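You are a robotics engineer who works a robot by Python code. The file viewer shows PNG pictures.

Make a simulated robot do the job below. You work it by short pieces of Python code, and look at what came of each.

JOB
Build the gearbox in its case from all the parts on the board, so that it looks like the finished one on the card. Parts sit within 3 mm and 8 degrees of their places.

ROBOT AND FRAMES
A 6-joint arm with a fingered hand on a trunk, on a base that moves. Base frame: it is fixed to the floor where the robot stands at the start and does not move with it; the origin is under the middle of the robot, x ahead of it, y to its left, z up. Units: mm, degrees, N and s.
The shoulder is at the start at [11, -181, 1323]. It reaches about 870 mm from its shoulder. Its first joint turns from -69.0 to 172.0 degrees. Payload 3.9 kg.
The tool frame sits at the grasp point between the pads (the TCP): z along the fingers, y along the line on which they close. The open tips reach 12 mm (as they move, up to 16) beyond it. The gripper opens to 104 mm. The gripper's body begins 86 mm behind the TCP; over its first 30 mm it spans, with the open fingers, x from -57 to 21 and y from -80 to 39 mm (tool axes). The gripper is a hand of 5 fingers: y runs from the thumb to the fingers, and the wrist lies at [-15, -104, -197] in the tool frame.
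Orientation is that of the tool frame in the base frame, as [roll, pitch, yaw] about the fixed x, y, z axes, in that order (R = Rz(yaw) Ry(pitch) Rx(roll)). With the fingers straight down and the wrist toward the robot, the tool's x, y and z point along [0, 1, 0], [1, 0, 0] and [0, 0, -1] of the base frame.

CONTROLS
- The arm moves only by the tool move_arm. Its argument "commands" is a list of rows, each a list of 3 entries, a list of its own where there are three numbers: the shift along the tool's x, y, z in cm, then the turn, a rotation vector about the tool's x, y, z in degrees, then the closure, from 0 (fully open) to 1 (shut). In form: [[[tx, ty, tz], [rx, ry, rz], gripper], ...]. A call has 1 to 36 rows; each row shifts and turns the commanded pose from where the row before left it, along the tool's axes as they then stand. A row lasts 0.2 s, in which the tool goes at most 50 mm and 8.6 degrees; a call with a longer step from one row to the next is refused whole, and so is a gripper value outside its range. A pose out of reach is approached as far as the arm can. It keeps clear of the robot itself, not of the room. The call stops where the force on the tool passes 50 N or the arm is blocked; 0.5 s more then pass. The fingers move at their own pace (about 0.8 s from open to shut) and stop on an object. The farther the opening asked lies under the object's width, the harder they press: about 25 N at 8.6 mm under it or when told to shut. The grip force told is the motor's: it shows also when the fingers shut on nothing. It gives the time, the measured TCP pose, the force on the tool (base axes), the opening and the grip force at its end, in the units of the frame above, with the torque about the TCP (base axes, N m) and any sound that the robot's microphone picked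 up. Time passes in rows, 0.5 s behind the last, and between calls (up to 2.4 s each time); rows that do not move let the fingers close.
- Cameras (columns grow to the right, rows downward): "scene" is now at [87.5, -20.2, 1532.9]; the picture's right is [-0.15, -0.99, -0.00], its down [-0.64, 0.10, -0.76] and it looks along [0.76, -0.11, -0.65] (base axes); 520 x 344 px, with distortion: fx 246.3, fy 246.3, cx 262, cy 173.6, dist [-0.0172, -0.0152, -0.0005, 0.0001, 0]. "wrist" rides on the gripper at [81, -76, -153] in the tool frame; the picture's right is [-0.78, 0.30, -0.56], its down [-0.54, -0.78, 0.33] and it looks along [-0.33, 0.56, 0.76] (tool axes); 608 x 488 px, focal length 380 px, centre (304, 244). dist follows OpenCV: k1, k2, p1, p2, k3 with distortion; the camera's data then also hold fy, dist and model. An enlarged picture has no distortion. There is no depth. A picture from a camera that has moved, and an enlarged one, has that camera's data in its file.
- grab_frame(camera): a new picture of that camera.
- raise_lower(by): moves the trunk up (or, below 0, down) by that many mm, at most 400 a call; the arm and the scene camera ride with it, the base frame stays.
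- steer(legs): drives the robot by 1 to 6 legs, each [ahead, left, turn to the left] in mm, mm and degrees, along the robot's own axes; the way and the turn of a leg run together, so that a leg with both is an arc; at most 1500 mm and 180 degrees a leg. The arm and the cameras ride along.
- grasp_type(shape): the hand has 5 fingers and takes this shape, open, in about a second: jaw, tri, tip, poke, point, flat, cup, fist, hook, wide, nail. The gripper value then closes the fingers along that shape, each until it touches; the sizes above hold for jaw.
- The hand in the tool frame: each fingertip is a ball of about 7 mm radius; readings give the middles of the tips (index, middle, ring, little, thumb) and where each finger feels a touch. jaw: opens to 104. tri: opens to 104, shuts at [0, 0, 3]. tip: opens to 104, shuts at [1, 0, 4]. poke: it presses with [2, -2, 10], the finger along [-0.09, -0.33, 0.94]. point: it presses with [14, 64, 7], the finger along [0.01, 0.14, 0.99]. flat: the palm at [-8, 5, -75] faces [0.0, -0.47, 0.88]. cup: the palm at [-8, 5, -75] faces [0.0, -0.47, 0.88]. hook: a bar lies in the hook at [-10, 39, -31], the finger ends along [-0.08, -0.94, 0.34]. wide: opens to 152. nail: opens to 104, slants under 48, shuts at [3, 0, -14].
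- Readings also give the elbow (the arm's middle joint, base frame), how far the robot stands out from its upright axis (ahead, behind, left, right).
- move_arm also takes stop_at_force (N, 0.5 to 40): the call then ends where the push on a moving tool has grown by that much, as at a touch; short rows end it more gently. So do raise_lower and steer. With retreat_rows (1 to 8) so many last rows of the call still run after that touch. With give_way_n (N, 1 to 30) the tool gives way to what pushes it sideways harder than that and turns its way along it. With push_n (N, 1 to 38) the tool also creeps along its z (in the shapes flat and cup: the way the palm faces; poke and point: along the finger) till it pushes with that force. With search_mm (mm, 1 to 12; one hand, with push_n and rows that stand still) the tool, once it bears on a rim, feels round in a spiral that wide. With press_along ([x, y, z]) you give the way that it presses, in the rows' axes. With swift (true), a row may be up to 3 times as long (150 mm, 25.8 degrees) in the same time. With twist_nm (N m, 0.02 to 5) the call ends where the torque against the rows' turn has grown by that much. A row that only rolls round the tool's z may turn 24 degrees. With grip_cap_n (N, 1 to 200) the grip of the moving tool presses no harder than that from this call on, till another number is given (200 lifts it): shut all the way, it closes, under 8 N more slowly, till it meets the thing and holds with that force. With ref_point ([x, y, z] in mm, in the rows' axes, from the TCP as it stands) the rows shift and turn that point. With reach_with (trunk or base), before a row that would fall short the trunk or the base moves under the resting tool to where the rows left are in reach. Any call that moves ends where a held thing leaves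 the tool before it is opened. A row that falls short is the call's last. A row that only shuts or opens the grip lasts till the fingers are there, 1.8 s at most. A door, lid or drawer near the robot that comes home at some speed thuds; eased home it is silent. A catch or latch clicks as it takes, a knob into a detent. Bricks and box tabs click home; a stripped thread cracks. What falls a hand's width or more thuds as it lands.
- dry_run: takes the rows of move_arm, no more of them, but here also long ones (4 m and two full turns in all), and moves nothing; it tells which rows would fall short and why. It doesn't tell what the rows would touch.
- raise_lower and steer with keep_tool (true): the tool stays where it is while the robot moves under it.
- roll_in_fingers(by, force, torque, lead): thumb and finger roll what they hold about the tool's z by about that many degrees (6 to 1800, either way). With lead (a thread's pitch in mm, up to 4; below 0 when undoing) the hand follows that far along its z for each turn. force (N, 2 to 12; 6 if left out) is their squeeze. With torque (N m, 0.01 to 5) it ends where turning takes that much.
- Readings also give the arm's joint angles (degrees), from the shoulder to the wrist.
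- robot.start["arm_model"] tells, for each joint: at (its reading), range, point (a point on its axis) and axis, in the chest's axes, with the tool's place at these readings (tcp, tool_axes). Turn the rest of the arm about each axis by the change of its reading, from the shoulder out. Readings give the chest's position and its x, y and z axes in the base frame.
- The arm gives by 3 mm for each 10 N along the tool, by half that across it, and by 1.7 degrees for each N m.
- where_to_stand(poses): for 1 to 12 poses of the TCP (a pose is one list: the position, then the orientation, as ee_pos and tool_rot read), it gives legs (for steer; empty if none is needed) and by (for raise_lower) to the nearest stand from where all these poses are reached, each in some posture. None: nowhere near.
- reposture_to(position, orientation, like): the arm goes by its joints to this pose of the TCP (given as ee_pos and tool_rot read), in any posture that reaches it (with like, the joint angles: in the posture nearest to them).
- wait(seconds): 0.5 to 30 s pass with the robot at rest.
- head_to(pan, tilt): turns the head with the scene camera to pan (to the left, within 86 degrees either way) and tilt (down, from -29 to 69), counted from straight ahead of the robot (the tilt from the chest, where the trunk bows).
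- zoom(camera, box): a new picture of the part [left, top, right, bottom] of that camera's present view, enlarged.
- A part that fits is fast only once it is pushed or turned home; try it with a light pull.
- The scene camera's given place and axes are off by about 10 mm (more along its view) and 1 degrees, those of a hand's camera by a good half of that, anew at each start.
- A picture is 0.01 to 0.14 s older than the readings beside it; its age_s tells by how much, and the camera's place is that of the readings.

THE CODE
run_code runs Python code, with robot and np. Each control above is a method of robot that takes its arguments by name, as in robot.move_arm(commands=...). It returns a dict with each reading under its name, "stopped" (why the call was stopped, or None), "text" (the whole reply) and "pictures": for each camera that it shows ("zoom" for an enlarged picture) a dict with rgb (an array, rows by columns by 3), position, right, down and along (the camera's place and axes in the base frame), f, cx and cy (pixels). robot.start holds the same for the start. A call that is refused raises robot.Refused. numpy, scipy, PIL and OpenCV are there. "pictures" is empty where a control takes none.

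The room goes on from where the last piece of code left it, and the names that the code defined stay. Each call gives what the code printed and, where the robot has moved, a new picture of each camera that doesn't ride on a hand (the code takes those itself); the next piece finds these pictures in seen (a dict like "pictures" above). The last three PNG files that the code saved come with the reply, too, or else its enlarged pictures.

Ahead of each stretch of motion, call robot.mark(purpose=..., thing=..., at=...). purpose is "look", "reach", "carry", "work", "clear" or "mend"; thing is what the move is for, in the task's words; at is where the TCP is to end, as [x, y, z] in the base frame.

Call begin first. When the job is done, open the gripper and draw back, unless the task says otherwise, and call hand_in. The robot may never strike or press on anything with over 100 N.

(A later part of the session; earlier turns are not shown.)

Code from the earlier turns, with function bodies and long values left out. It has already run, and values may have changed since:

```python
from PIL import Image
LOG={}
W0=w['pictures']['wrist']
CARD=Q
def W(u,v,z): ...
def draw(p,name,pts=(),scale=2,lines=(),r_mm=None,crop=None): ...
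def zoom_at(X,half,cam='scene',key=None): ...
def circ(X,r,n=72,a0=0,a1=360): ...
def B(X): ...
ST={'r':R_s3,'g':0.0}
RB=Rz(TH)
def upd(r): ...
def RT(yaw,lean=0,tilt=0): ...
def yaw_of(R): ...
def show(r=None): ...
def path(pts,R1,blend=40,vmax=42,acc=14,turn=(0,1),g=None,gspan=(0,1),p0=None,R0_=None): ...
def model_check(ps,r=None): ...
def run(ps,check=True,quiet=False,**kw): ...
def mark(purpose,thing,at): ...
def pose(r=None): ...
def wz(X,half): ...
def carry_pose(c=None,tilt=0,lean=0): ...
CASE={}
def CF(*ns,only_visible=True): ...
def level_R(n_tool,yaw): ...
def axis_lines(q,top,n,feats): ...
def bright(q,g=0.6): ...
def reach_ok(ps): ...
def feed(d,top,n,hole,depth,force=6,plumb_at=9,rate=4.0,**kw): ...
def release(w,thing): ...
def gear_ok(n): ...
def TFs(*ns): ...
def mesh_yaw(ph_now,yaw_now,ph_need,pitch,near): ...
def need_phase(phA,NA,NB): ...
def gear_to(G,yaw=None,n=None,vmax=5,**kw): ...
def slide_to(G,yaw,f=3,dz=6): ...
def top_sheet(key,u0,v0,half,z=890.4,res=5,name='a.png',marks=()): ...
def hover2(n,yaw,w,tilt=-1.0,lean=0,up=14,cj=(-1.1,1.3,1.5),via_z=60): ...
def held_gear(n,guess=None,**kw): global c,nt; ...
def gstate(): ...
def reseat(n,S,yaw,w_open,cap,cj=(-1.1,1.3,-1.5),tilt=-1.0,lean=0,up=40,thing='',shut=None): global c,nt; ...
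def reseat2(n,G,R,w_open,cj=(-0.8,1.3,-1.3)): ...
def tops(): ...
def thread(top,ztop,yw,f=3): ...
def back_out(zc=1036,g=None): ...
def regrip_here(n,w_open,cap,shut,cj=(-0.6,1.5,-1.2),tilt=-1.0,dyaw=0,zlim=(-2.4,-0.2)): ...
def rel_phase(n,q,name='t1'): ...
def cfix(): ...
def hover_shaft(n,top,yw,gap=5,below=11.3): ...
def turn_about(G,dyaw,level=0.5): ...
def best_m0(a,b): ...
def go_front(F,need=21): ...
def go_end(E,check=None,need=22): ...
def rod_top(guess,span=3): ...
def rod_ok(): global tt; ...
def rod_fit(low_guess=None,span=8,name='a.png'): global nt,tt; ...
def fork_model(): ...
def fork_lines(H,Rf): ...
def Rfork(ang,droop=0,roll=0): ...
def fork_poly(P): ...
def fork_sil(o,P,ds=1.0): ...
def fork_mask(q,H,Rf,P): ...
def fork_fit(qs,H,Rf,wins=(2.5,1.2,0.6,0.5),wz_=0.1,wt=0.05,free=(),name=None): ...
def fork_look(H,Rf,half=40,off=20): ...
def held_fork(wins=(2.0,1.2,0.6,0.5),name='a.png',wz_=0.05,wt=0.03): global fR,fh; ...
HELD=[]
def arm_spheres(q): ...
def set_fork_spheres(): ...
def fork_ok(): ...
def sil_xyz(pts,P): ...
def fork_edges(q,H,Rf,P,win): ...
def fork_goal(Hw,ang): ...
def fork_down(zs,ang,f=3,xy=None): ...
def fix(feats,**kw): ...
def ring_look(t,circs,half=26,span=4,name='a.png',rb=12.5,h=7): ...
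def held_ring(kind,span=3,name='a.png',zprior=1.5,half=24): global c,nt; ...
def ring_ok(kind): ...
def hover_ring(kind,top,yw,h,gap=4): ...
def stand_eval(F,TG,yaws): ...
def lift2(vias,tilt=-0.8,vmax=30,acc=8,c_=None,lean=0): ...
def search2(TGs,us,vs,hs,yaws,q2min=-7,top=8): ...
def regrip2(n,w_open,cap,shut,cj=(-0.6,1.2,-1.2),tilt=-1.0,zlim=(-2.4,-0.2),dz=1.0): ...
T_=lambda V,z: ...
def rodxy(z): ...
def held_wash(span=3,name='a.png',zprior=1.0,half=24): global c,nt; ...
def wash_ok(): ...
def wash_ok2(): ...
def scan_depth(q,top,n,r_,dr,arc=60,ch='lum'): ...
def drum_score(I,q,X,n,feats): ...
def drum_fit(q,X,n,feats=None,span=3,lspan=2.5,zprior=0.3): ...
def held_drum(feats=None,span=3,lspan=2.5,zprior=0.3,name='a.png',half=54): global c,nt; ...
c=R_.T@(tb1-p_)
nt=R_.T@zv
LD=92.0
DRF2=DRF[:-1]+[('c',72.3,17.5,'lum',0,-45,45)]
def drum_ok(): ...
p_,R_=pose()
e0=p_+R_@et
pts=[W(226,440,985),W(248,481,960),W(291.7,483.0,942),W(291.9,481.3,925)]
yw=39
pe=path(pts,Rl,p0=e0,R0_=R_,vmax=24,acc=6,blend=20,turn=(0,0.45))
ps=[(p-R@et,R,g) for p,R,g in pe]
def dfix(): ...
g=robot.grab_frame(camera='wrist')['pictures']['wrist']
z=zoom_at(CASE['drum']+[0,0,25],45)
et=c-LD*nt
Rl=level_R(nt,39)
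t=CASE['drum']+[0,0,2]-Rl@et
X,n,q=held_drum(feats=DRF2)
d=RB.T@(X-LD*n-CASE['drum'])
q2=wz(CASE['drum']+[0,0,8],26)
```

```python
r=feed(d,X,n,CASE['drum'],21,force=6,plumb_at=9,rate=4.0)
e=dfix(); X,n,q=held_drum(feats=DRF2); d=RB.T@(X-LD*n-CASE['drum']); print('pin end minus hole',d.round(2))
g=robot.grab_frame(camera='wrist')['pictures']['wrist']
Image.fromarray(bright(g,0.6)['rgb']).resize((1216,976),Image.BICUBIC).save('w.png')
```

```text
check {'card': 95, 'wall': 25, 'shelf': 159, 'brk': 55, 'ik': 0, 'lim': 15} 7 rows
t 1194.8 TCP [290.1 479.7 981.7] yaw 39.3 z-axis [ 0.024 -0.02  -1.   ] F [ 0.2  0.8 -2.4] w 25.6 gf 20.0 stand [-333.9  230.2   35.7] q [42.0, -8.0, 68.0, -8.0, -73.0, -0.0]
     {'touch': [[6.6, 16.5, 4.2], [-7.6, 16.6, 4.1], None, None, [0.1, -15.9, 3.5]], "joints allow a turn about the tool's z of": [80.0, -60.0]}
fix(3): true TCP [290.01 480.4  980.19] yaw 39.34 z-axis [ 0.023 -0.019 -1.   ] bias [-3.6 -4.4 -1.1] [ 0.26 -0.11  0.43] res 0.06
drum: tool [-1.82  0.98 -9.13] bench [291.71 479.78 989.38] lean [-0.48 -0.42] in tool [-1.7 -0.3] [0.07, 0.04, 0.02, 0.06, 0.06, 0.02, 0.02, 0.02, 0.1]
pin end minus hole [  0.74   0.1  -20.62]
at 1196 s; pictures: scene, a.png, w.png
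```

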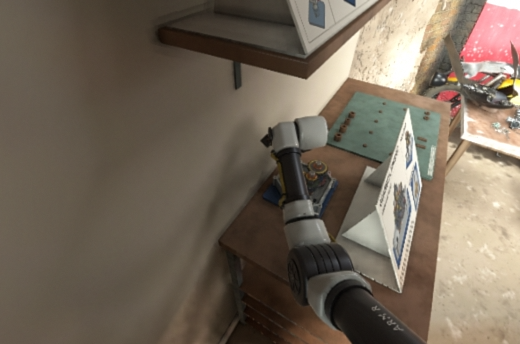

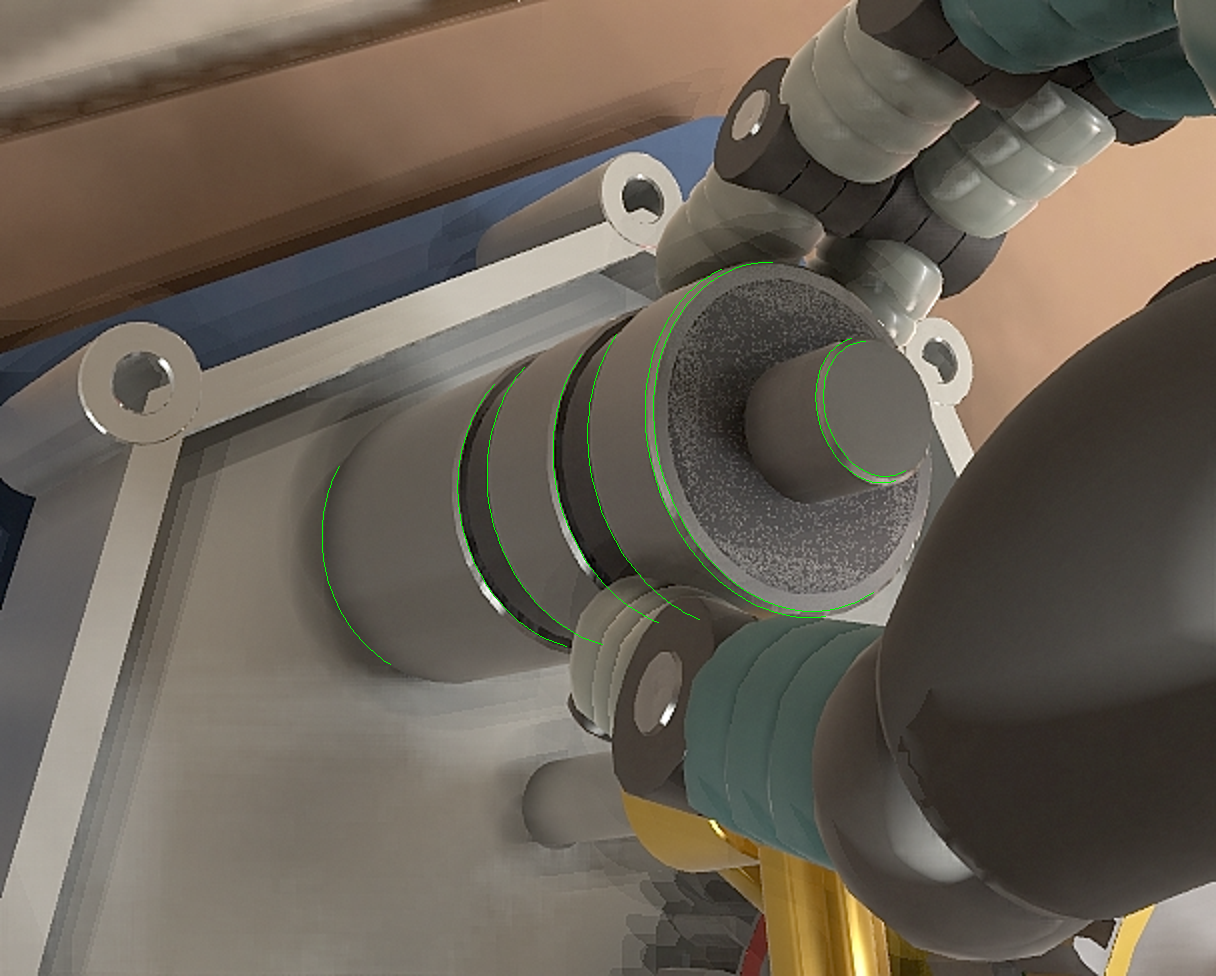

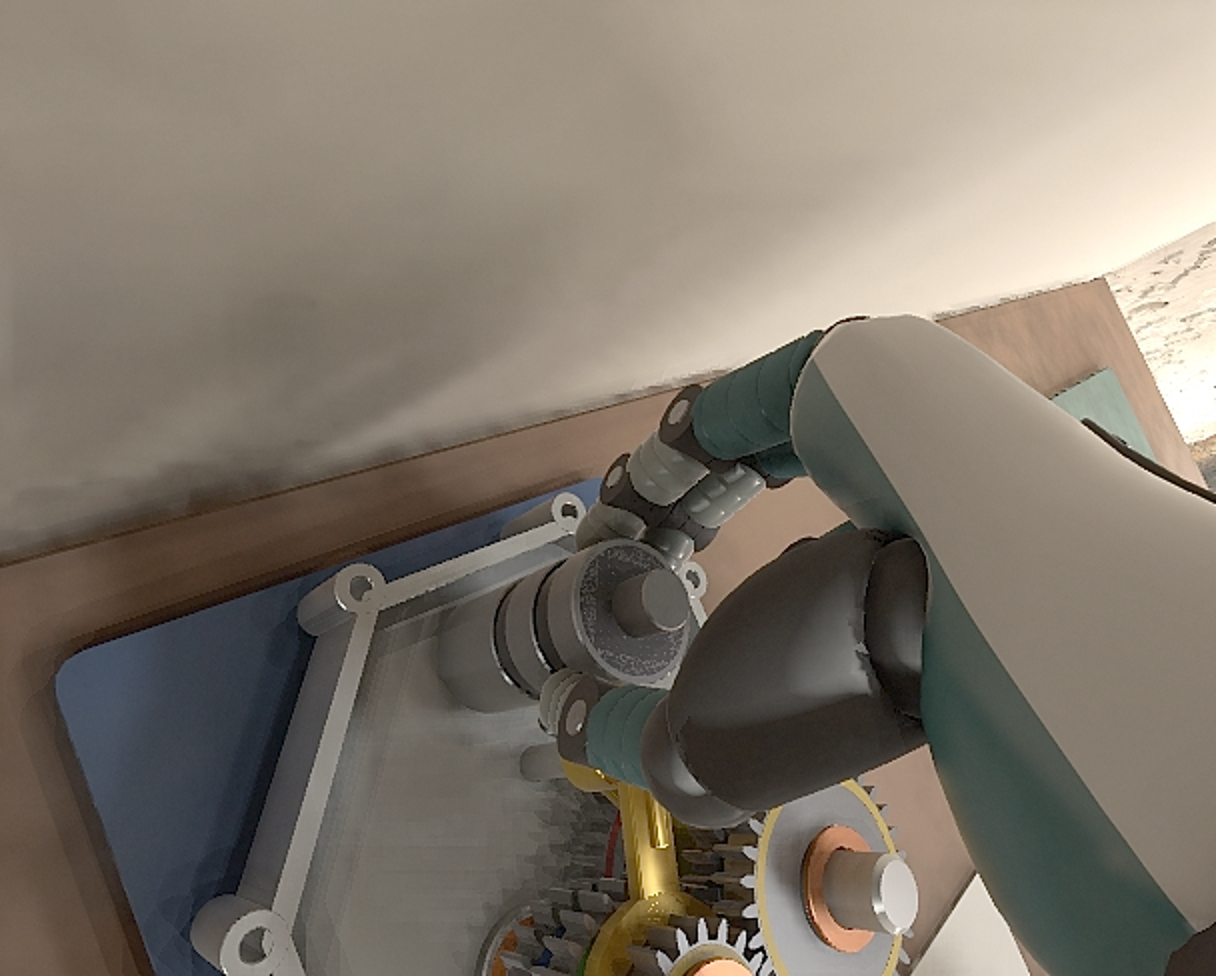

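```python
p_,R_=pose(); mark('work','shift drum',p_-[0,0,2])
r=upd(robot.move_arm(commands=[[[0,0,0.15],[0,0,0],ST['g']]]*3,stop_at_force=5)); show(r)
e=dfix(); X,n,q=held_drum(feats=DRF2); d=RB.T@(X-LD*n-CASE['drum']); print('pin end minus hole',d.round(2))
```

```text
t 1196.9 TCP [290.2 480.9 978.9] yaw 39.2 z-axis [ 0.024 -0.018 -1.   ] F [-1.1 -0.2  1.7] w 25.6 gf 20.5 stand [-333.9  230.2   35.7] q [42.0, -8.0, 68.0, -8.0, -73.0, -0.0]
     {'touch': [[7.2, 15.7, 3.9], [-7.2, 16.1, 3.5], None, None, [0.1, -18.0, 3.9]], "joints allow a turn about the tool's z of": [80.0, -60.0]}
fix(3): true TCP [290.69 480.15 979.38] yaw 39.31 z-axis [ 0.025 -0.017 -1.   ] bias [-3.1 -5.1 -0.6] [ 0.28 -0.14  0.49] res 0.05
drum: tool [-1.64  1.12 -9.19] bench [292.36 479.75 988.62] lean [-0.3  -0.43] in tool [-1.8 -0. ] [0.06, 0.07, 0.02, 0.06, 0.06, 0.02, 0.02, 0.02, 0.07]
pin end minus hole [  1.09   0.08 -21.38]
at 1198 s; pictures: scene, a.png
```

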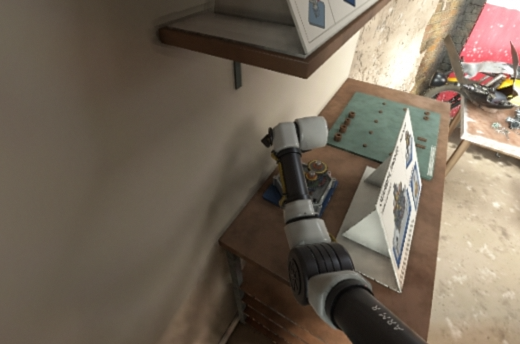

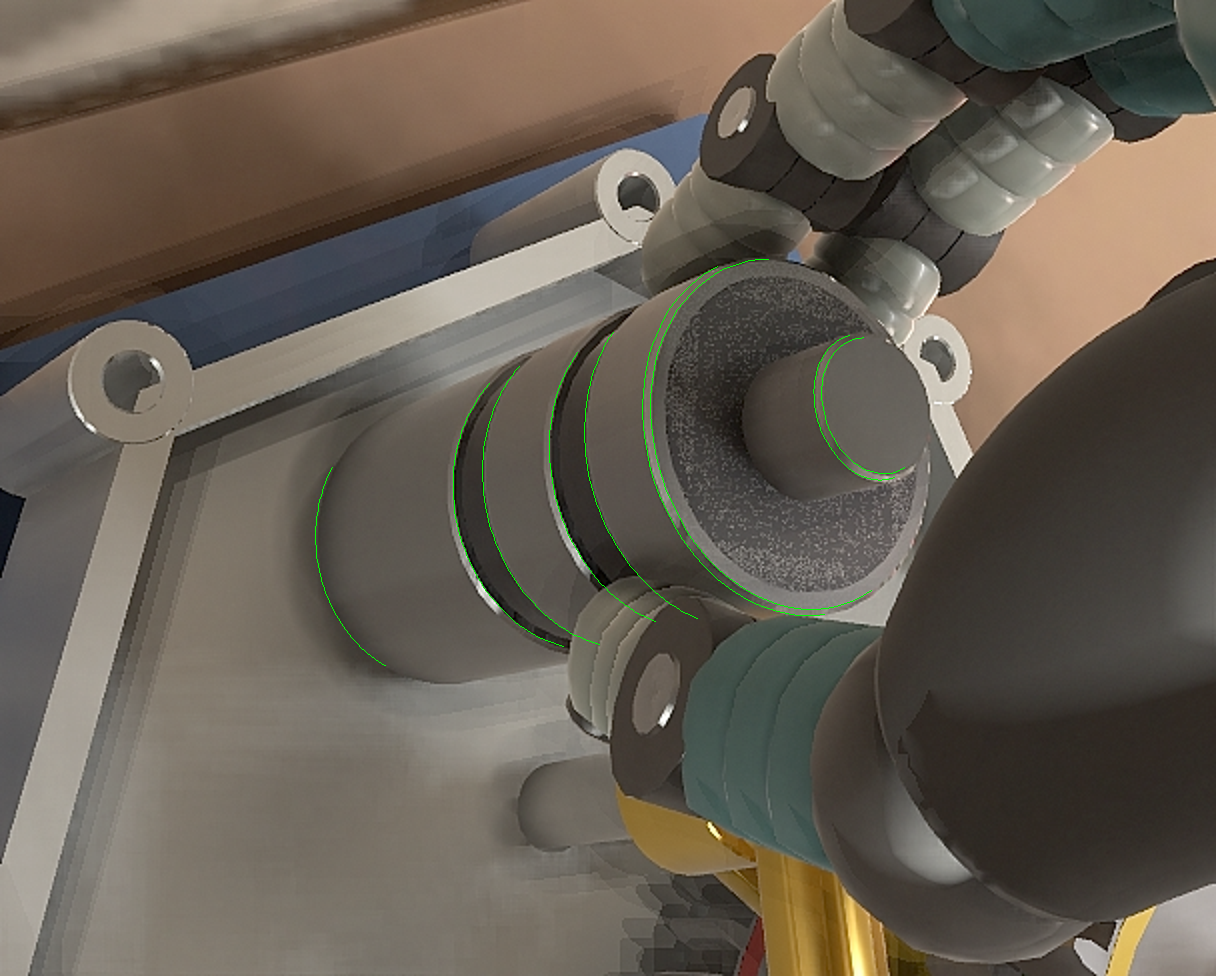

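```python
r=release(46,'shift drum'); HELD[:]=[]
e=dfix(); q=wz(X-n*34,54); X2,n2,ee=drum_fit(q,X,n,DRF2,2,2.5,0.3)
print('drum top',B(X2).round(2),'lean',np.degrees(RB.T@n2)[:2].round(2),[a[2] if a else None for a in ee])
draw(bright(q,0.75),'a.png',lines=axis_lines(q,X2,n2,DRF2),scale=2)
g=robot.grab_frame(camera='wrist')['pictures']['wrist']
Image.fromarray(bright(g,0.6)['rgb']).resize((1216,976),Image.BICUBIC).save('w.png')
print(B(carry_pose()[0]), yaw_of(carry_pose()[1]))
```

```text
check {'card': 95, 'wall': 24, 'shelf': 181, 'brk': 73, 'ik': 0, 'lim': 15} 1 rows
t 1199.6 TCP [290.5 480.  978.3] yaw 39.2 z-axis [ 0.022 -0.02  -1.   ] F [0.9 0.5 0.5] w 46.0 gf 0.0 stand [-333.9  230.2   35.7] q [42.0, -8.0, 68.0, -8.0, -73.0, -0.0]
     {'mean force': [0.07, 0.06, 0.18], "joints allow a turn about the tool's z of": [80.0, -60.0]}
fix(3): true TCP [290.97 479.99 978.92] yaw 39.23 z-axis [ 0.024 -0.018 -1.   ] bias [-2.7 -5.1  0. ] [ 0.34 -0.21  0.52] res 0.07
drum top [292.3  479.55 988.68] lean [-0.27 -0.49] [0.1, 0.06, 0.06, 0.02, 0.06, 0.02, 0.02, 0.04, 0.08]
[ 218.40833983  387.10565378 1060.        ] 25.710416606030766
at 1200 s; pictures: scene, a.png, w.png
```

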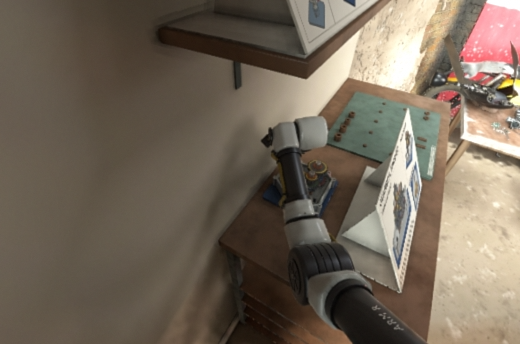

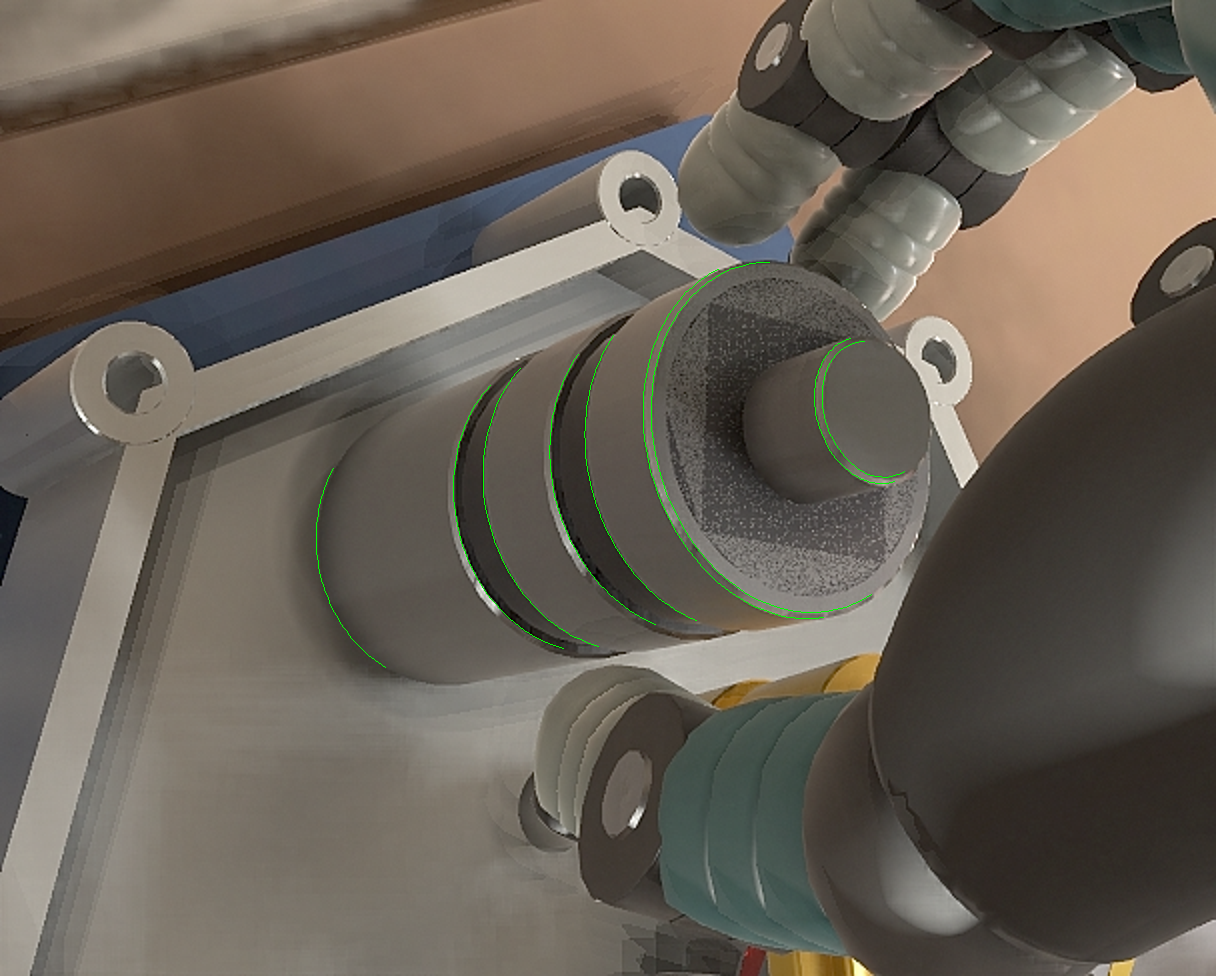

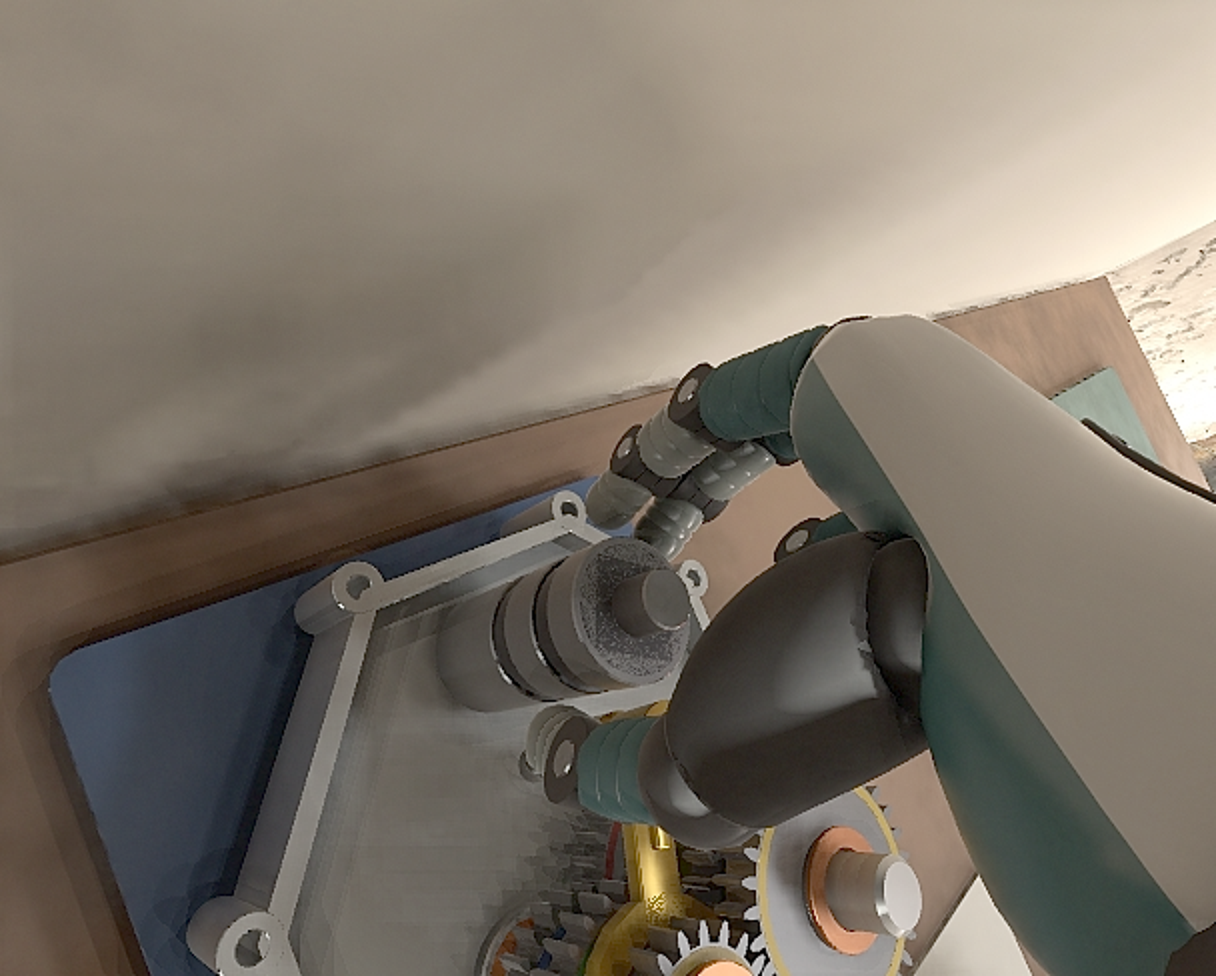

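```python
r=back_out(1036,g=0.0)
e=cfix()
g=robot.grab_frame(camera='wrist')['pictures']['wrist']
Image.fromarray(bright(g,0.6)['rgb']).resize((1216,976),Image.BICUBIC).save('w.png')
z=zoom_at(W(291,430,960),110); draw(bright(z,0.7),'s.png',scale=2)
```

```text
check {'card': 93, 'wall': 24, 'shelf': 101, 'brk': 37, 'ik': 0, 'lim': 14} 8 rows
t 1201.8 TCP [ 219.7  385.6 1058.4] yaw 25.7 z-axis [-0.     0.006 -1.   ] F [ 0.9 -0.4 -0.7] w 95.1 gf 0.1 stand [-333.9  230.2   35.7] q [32.0, -10.0, 103.0, -17.0, -98.0, 5.0]
     {"joints allow a turn about the tool's z of": [10.0, -80.0]}
fix(7): true TCP [ 219.74  386.48 1058.85] yaw 25.53 z-axis [-0.004 -0.006 -1.   ] bias [-2.6 -4.3  0.4] [-0.36 -0.01  0.32] res 0.07
at 1204 s; pictures: scene, w.png, s.png
```

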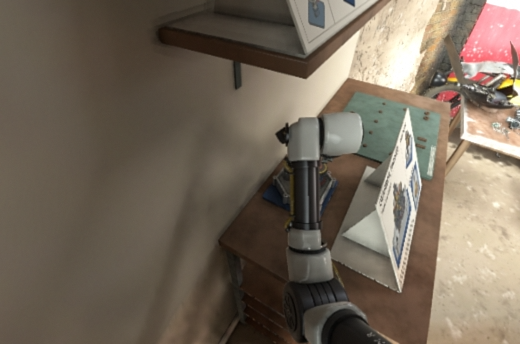

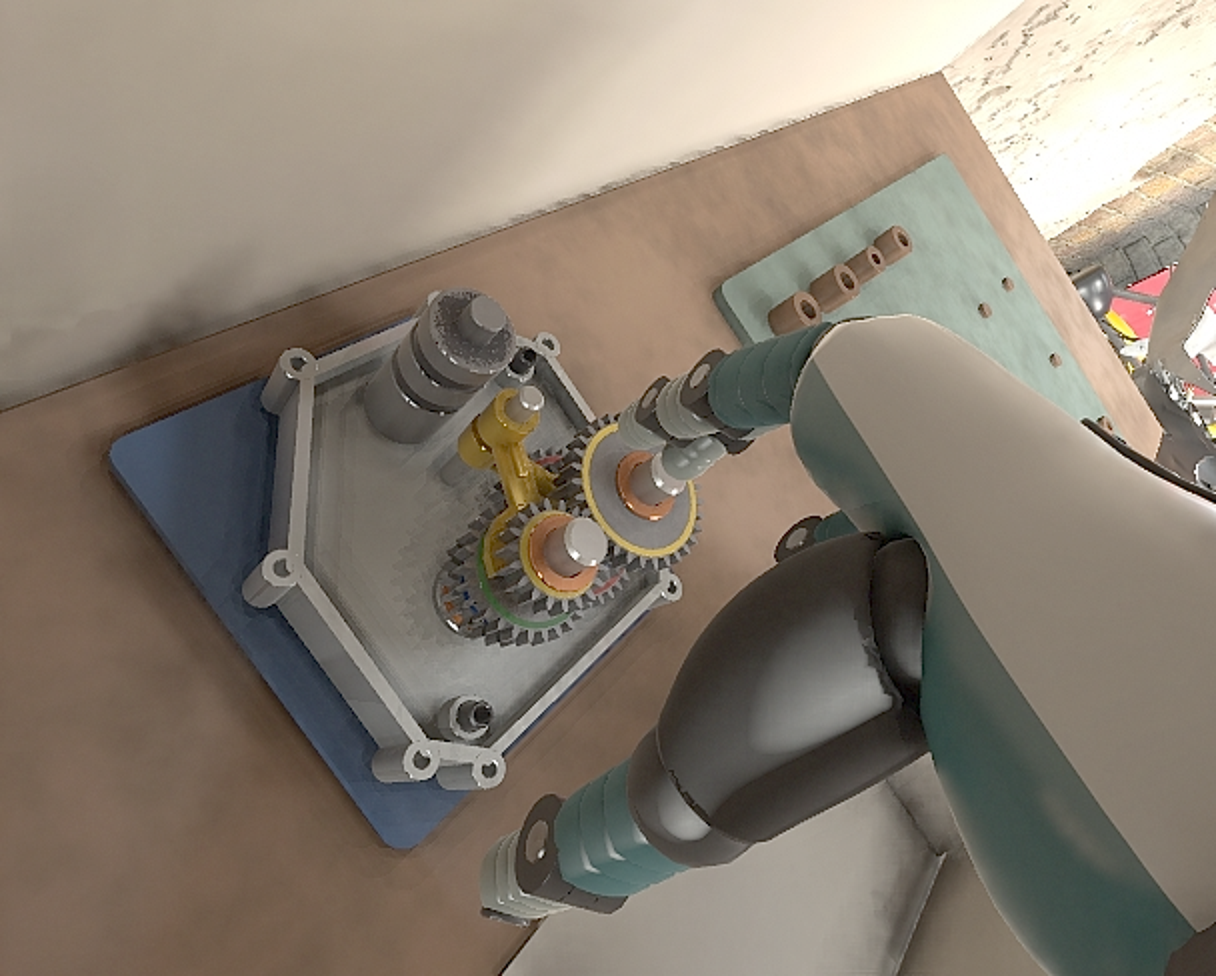

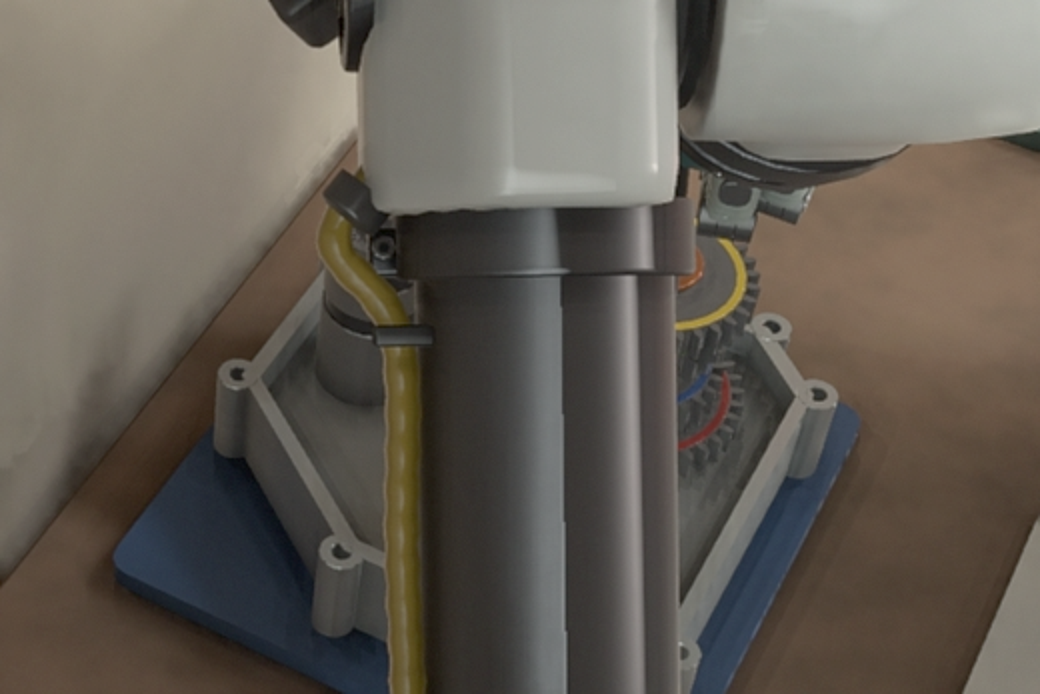

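```python
q=wz(X2-n2*34,54); X3,n3,ee=drum_fit(q,X2,n2,DRF2,2,2.5,0.3)
print('drum top',B(X3).round(2),'lean',np.degrees(RB.T@n3)[:2].round(2),[a[2] if a else None for a in ee])
q=wz(W(291,432,965),85); draw(bright(q,0.65),'a.png',scale=2)
import glob,os
print(sorted(glob.glob('*.png')))
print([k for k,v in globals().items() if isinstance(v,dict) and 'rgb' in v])
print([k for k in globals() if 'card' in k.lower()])
print(os.getcwd())
```

```text
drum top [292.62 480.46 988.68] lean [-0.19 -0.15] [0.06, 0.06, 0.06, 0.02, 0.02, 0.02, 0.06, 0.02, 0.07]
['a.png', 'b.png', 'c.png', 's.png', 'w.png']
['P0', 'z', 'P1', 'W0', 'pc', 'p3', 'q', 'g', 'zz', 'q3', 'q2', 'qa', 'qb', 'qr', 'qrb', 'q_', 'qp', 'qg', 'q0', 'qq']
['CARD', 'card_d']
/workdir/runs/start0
at 1207 s; pictures: a.png
```

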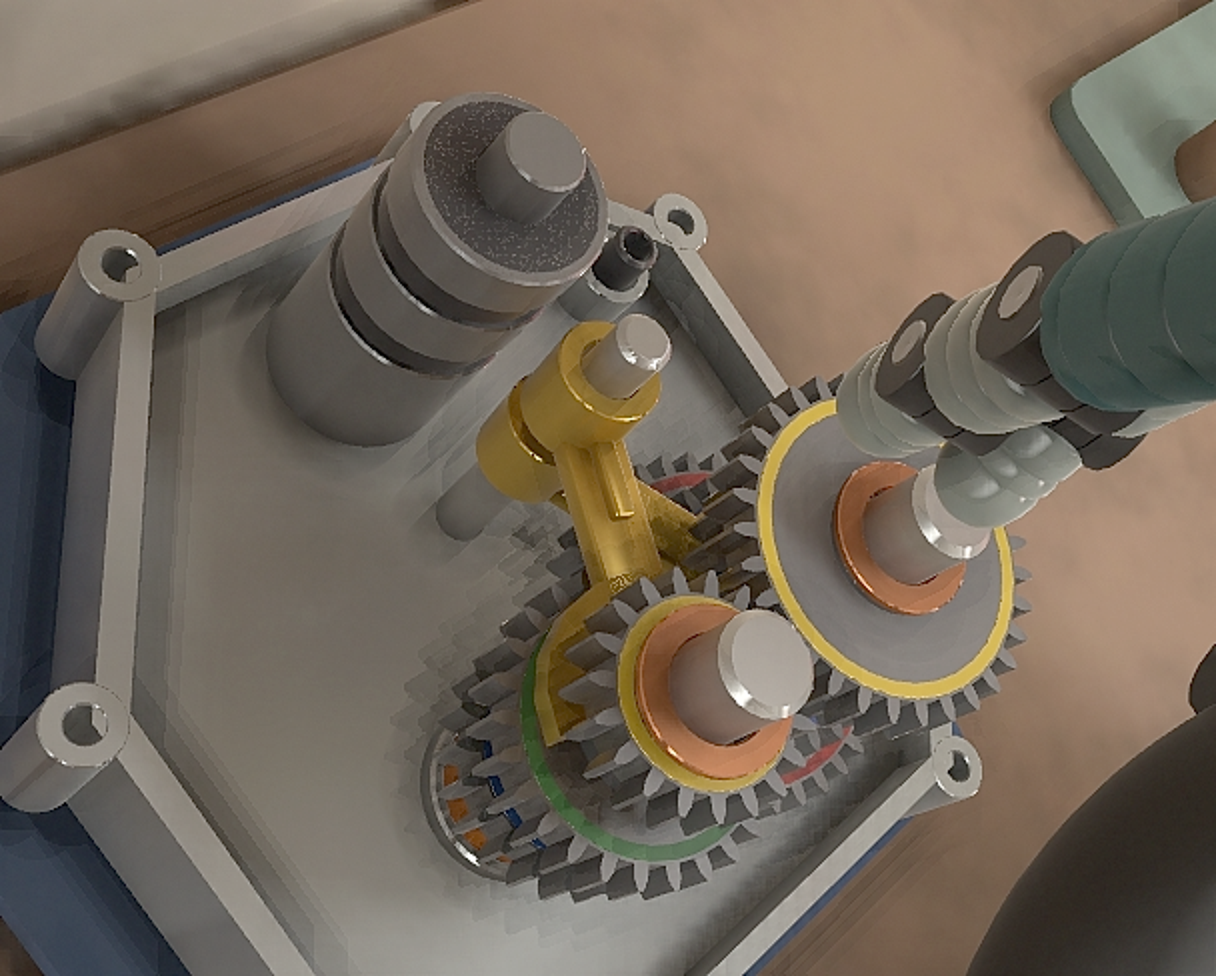

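```python
names=['P0','P1','W0','pc','p3','zz','q3','qa','qb','qr','qrb','q_','qp','qg','q0','qq']
ims=[]
for k in names:
    im=Image.fromarray(globals()[k]['rgb']).convert('RGB'); im.thumbnail((300,240)); ims.append(im)
M=Image.new('RGB',(1200,960))
from PIL import ImageDraw
for i,(k,im) in enumerate(zip(names,ims)):
    M.paste(im,((i%4)*300,(i//4)*240)); ImageDraw.Draw(M).text(((i%4)*300+4,(i//4)*240+4),k,fill=(255,0,0))
M.save('m.png')
print(type(CARD), np.shape(CARD) if not isinstance(CARD,dict) else list(CARD))
# lists/dicts of pictures
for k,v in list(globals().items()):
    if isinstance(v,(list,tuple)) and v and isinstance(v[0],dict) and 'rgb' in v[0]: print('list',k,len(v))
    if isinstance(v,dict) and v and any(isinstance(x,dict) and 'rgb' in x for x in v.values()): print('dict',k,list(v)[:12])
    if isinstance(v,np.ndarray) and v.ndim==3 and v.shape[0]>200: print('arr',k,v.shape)
```

```text
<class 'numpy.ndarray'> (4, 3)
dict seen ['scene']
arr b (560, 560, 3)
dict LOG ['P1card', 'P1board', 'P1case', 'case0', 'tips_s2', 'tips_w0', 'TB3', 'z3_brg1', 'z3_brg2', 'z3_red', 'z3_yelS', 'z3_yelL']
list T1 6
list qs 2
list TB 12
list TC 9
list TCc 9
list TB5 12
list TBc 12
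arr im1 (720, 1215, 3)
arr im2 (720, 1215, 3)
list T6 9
at 1207 s; pictures: m.png
```

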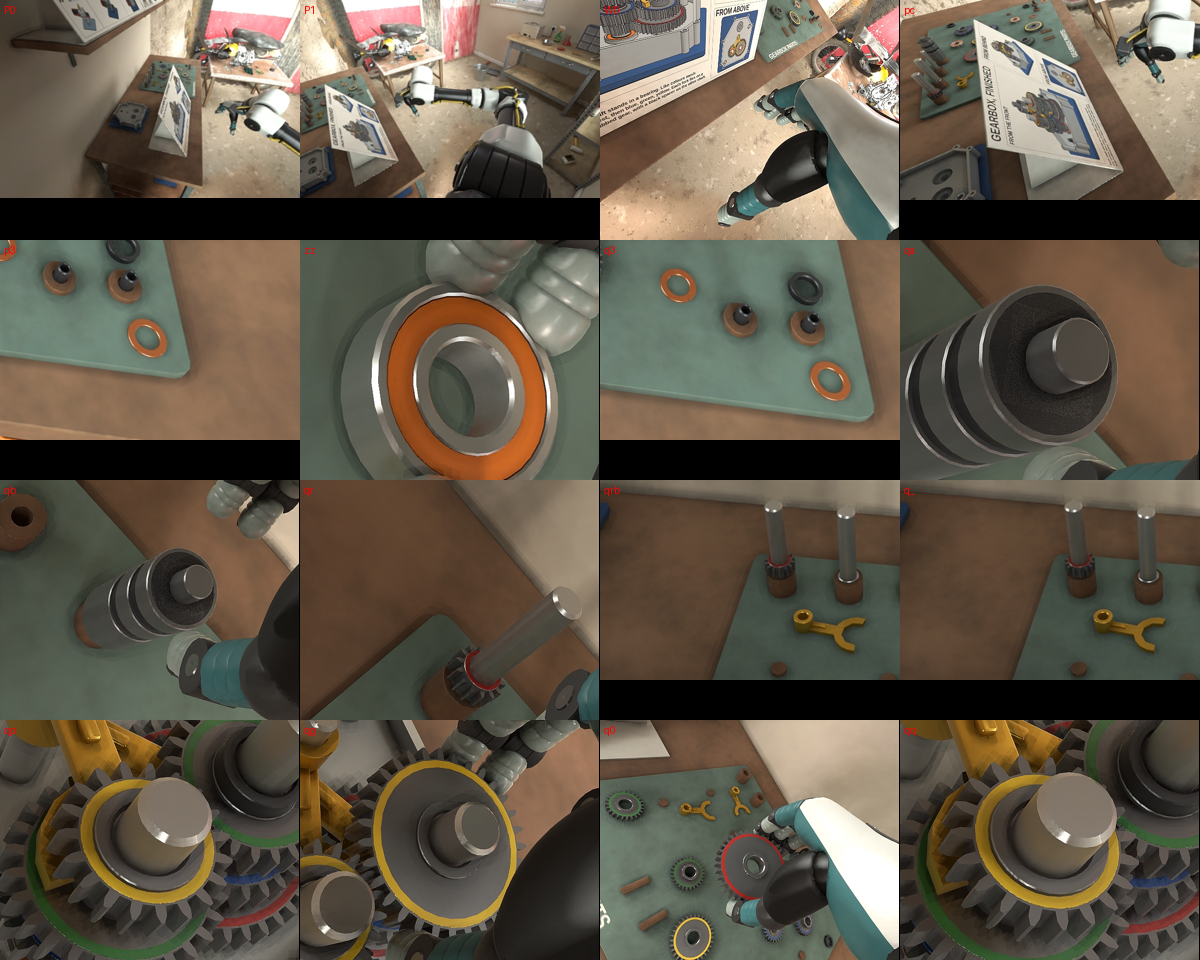

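```python
print(list(LOG))
pcd=LOG['P1card']
print(type(pcd), pcd['rgb'].shape if isinstance(pcd,dict) else len(pcd))
Image.fromarray(pcd['rgb']).rotate(-75,expand=True,resample=Image.BICUBIC).resize((1200,1400),Image.BICUBIC).save('a.png')
Image.fromarray(W0['rgb']).resize((1216,976),Image.BICUBIC).save('b.png')
z=robot.zoom(camera='scene',box=[300,70,470,200])['pictures']['zoom']
Image.fromarray(z['rgb']).resize((z['rgb'].shape[1]*2,z['rgb'].shape[0]*2),Image.BICUBIC).save('s.png')
```

```text
['P1card', 'P1board', 'P1case', 'case0', 'tips_s2', 'tips_w0', 'TB3', 'z3_brg1', 'z3_brg2', 'z3_red', 'z3_yelS', 'z3_yelL', 'z3_bluL', 'z3_bluS', 'z3_grnL', 'z3_grnS', 'z3_wash1', 'z3_wash2', 'fallen', 'left', 'w5_dF', 'w5_dB', 'w5_r1', 'w5_r2', 'w5_r5', 'w5_r6', 'w5_r7', 'w5_r8', 'w_D1', 'w_D2', 'w_in', 'w_out', 't1', 't2', 'T6', 'dq']
<class 'dict'> (347, 520, 3)
at 1209 s; pictures: a.png, b.png, s.png
```

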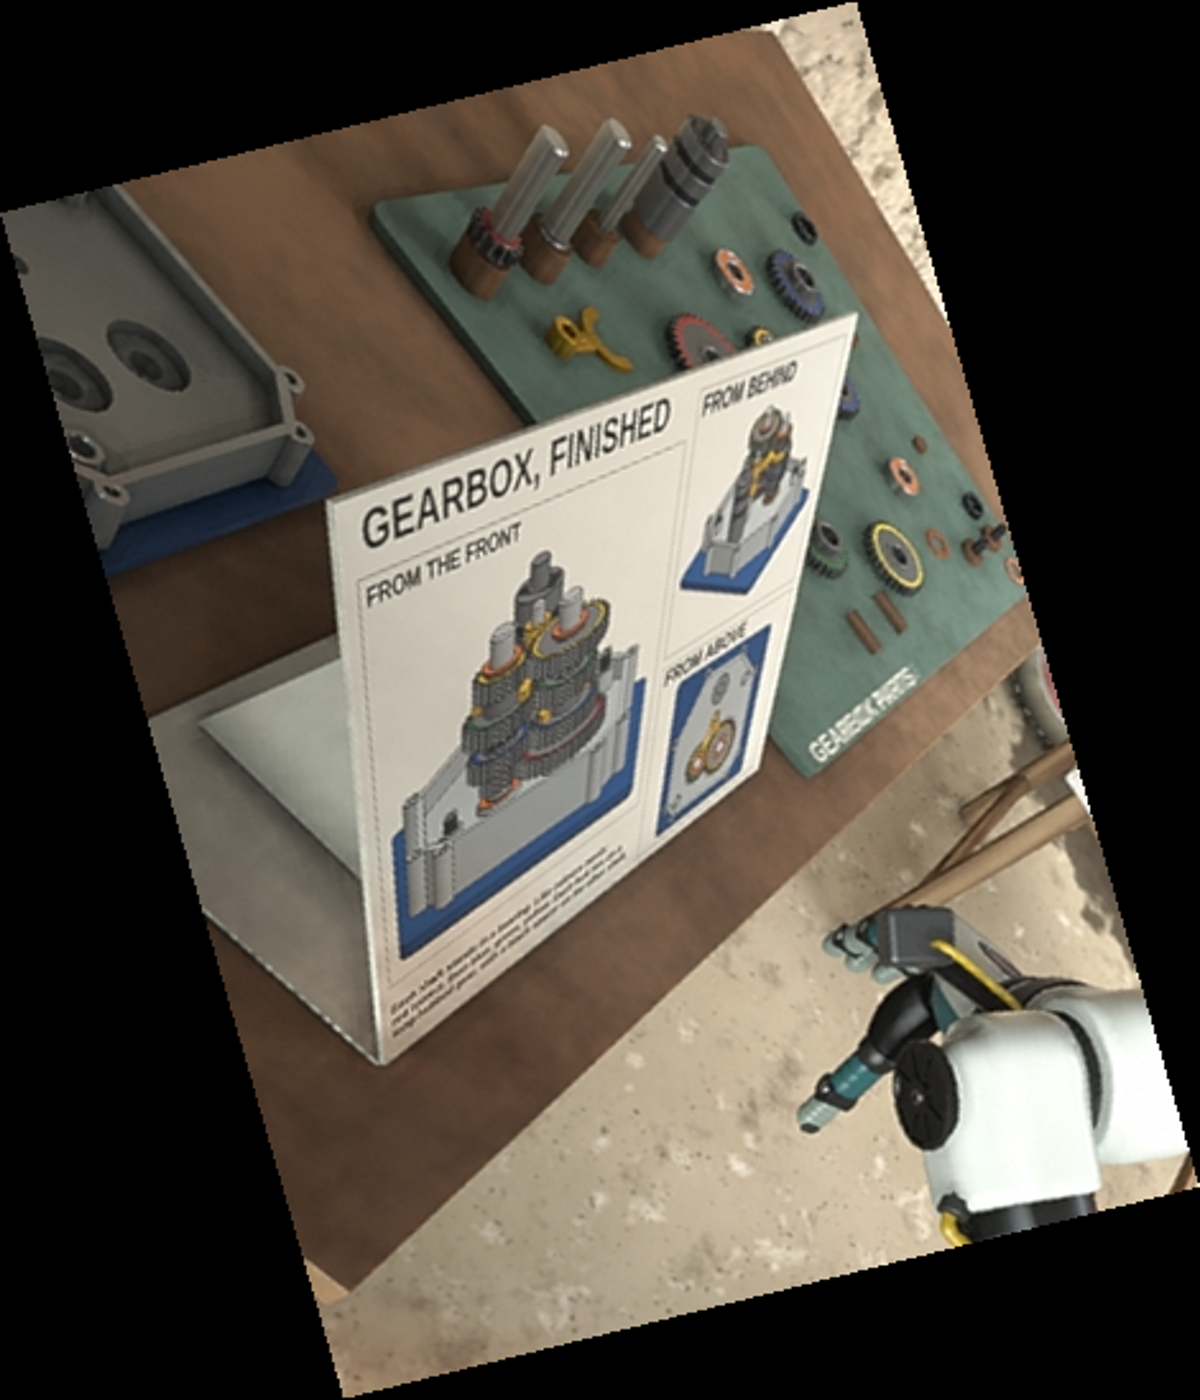

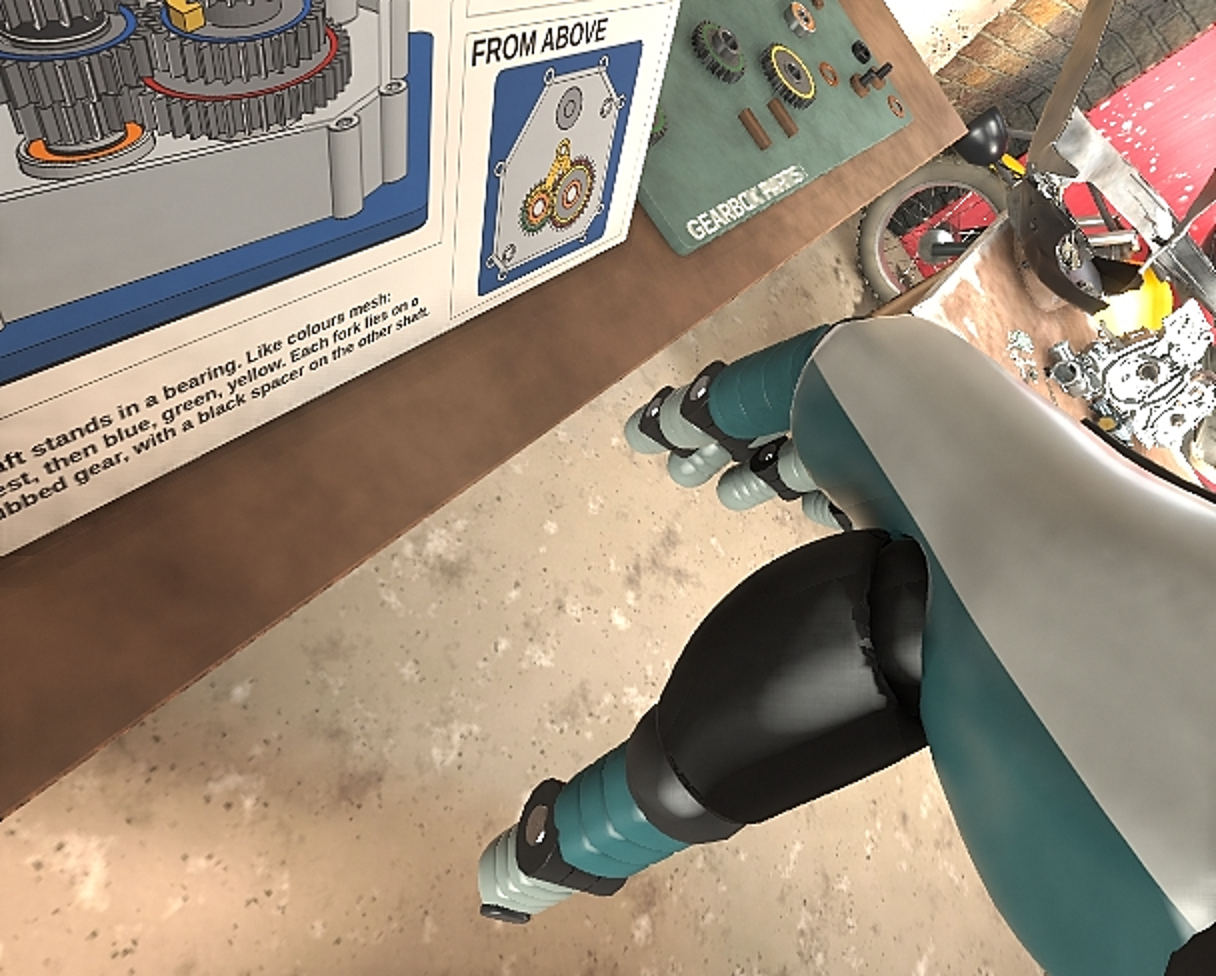

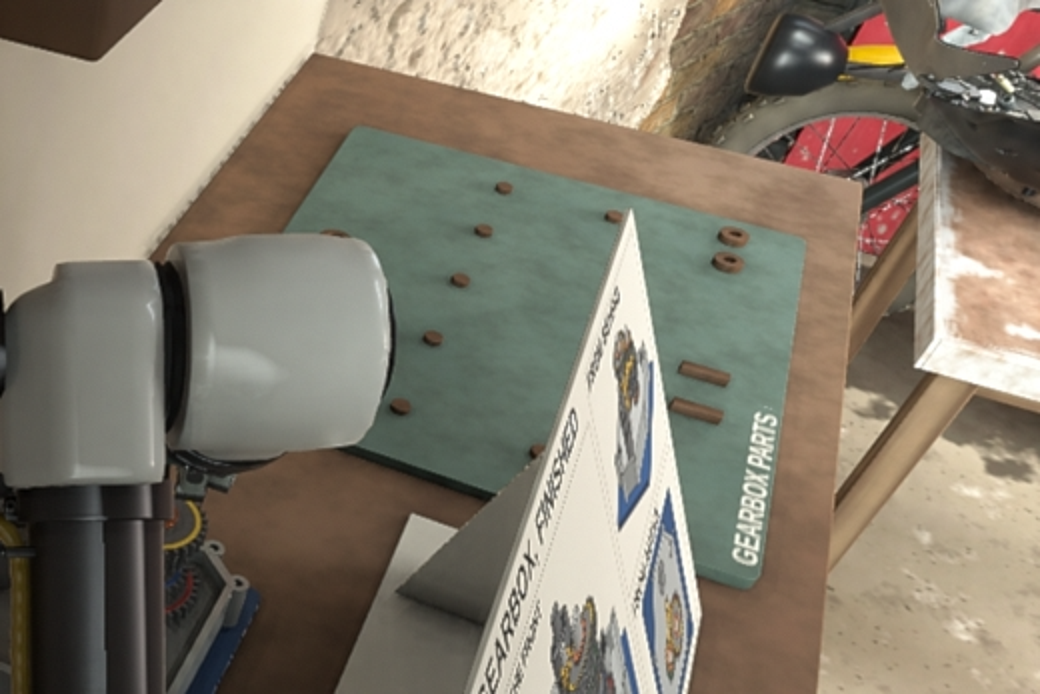

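```python
p_,R_=pose()
for tgt,yw in [((140,365,1085),20),((120,360,1090),20),((120,360,1090),25),((130,350,1100),15),((150,370,1100),22),((100,350,1085),15)]:
    ps=path([W(*tgt)],RT(yw),vmax=36,acc=12)
    print(tgt,yw,len(ps),reach_ok(ps),model_check(ps))
```

```text
(140, 365, 1085) 20 5 False {'card': 86, 'wall': 102, 'shelf': 74, 'brk': 83, 'ik': 0, 'lim': 0}
(120, 360, 1090) 20 5 False {'card': 67, 'wall': 103, 'shelf': 71, 'brk': 83, 'ik': -31, 'lim': 0}
(120, 360, 1090) 25 5 False {'card': 74, 'wall': 104, 'shelf': 67, 'brk': 84, 'ik': -16, 'lim': 0}
(130, 350, 1100) 15 5 False {'card': 69, 'wall': 103, 'shelf': 61, 'brk': 83, 'ik': -13, 'lim': 0}
(150, 370, 1100) 22 5 False {'card': 93, 'wall': 102, 'shelf': 59, 'brk': 82, 'ik': 0, 'lim': 2}
(100, 350, 1085) 15 6 False {'card': 29, 'wall': 103, 'shelf': 80, 'brk': 83, 'ik': -75, 'lim': 0}
at 1211 s; pictures: scene
```

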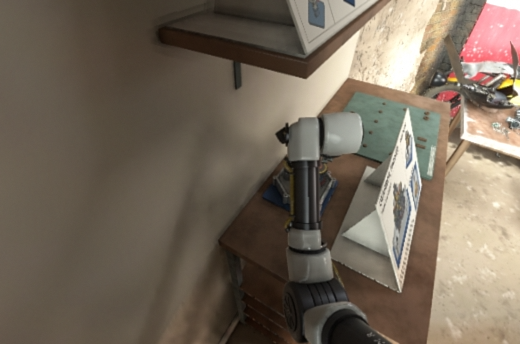

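```python
tops=np.array([[267,396.4,1008.4],[316,396.4,1008.4],[291.3,447,994.4],[292,480.4,1001]])
res=[]
for u in (165,180,195):
  for v in (375,395,415):
    for z_ in (1085,1105):
      for yw in (22,30):
        ps=path([W(u,v,z_)],RT(yw),vmax=36,acc=12); mc=model_check(ps)
        if mc['lim']<5 or mc['ik']<0: continue
        p1,R1,_=ps[-1]; tips=np.array([B(p1+R1@np.array(t)) for t in ([6,59,3],[-11,59,4],[0,-60,2])])
        dmin=np.linalg.norm(tips[:,None]-tops[None],axis=2).min()-7
        res.append((round(dmin),u,v,z_,yw,mc))
res.sort(key=lambda a:-a[0])
for a in res[:10]: print(a,reach_ok(path([W(*a[1:4])],RT(a[4]),vmax=36,acc=12)))
```

```text
(98, 165, 395, 1105, 30, {'card': 96, 'wall': 101, 'shelf': 52, 'brk': 80, 'ik': 0, 'lim': 5}) False
(98, 180, 415, 1105, 30, {'card': 100, 'wall': 83, 'shelf': 54, 'brk': 68, 'ik': 0, 'lim': 5}) False
(96, 165, 375, 1105, 22, {'card': 94, 'wall': 102, 'shelf': 55, 'brk': 81, 'ik': 0, 'lim': 5}) False
(96, 165, 375, 1105, 30, {'card': 93, 'wall': 103, 'shelf': 52, 'brk': 82, 'ik': 0, 'lim': 5}) False
(94, 195, 415, 1105, 30, {'card': 100, 'wall': 83, 'shelf': 54, 'brk': 61, 'ik': 0, 'lim': 8}) False
(92, 180, 395, 1105, 30, {'card': 97, 'wall': 101, 'shelf': 53, 'brk': 79, 'ik': 0, 'lim': 8}) False
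(91, 195, 415, 1105, 22, {'card': 100, 'wall': 67, 'shelf': 55, 'brk': 45, 'ik': 0, 'lim': 5}) False
(90, 180, 375, 1105, 22, {'card': 94, 'wall': 102, 'shelf': 56, 'brk': 80, 'ik': 0, 'lim': 7}) False
(90, 180, 375, 1105, 30, {'card': 93, 'wall': 105, 'shelf': 54, 'brk': 82, 'ik': 0, 'lim': 6}) True
(90, 180, 395, 1105, 22, {'card': 97, 'wall': 87, 'shelf': 55, 'brk': 69, 'ik': 0, 'lim': 5}) False
at 1214 s; pictures: scene
```

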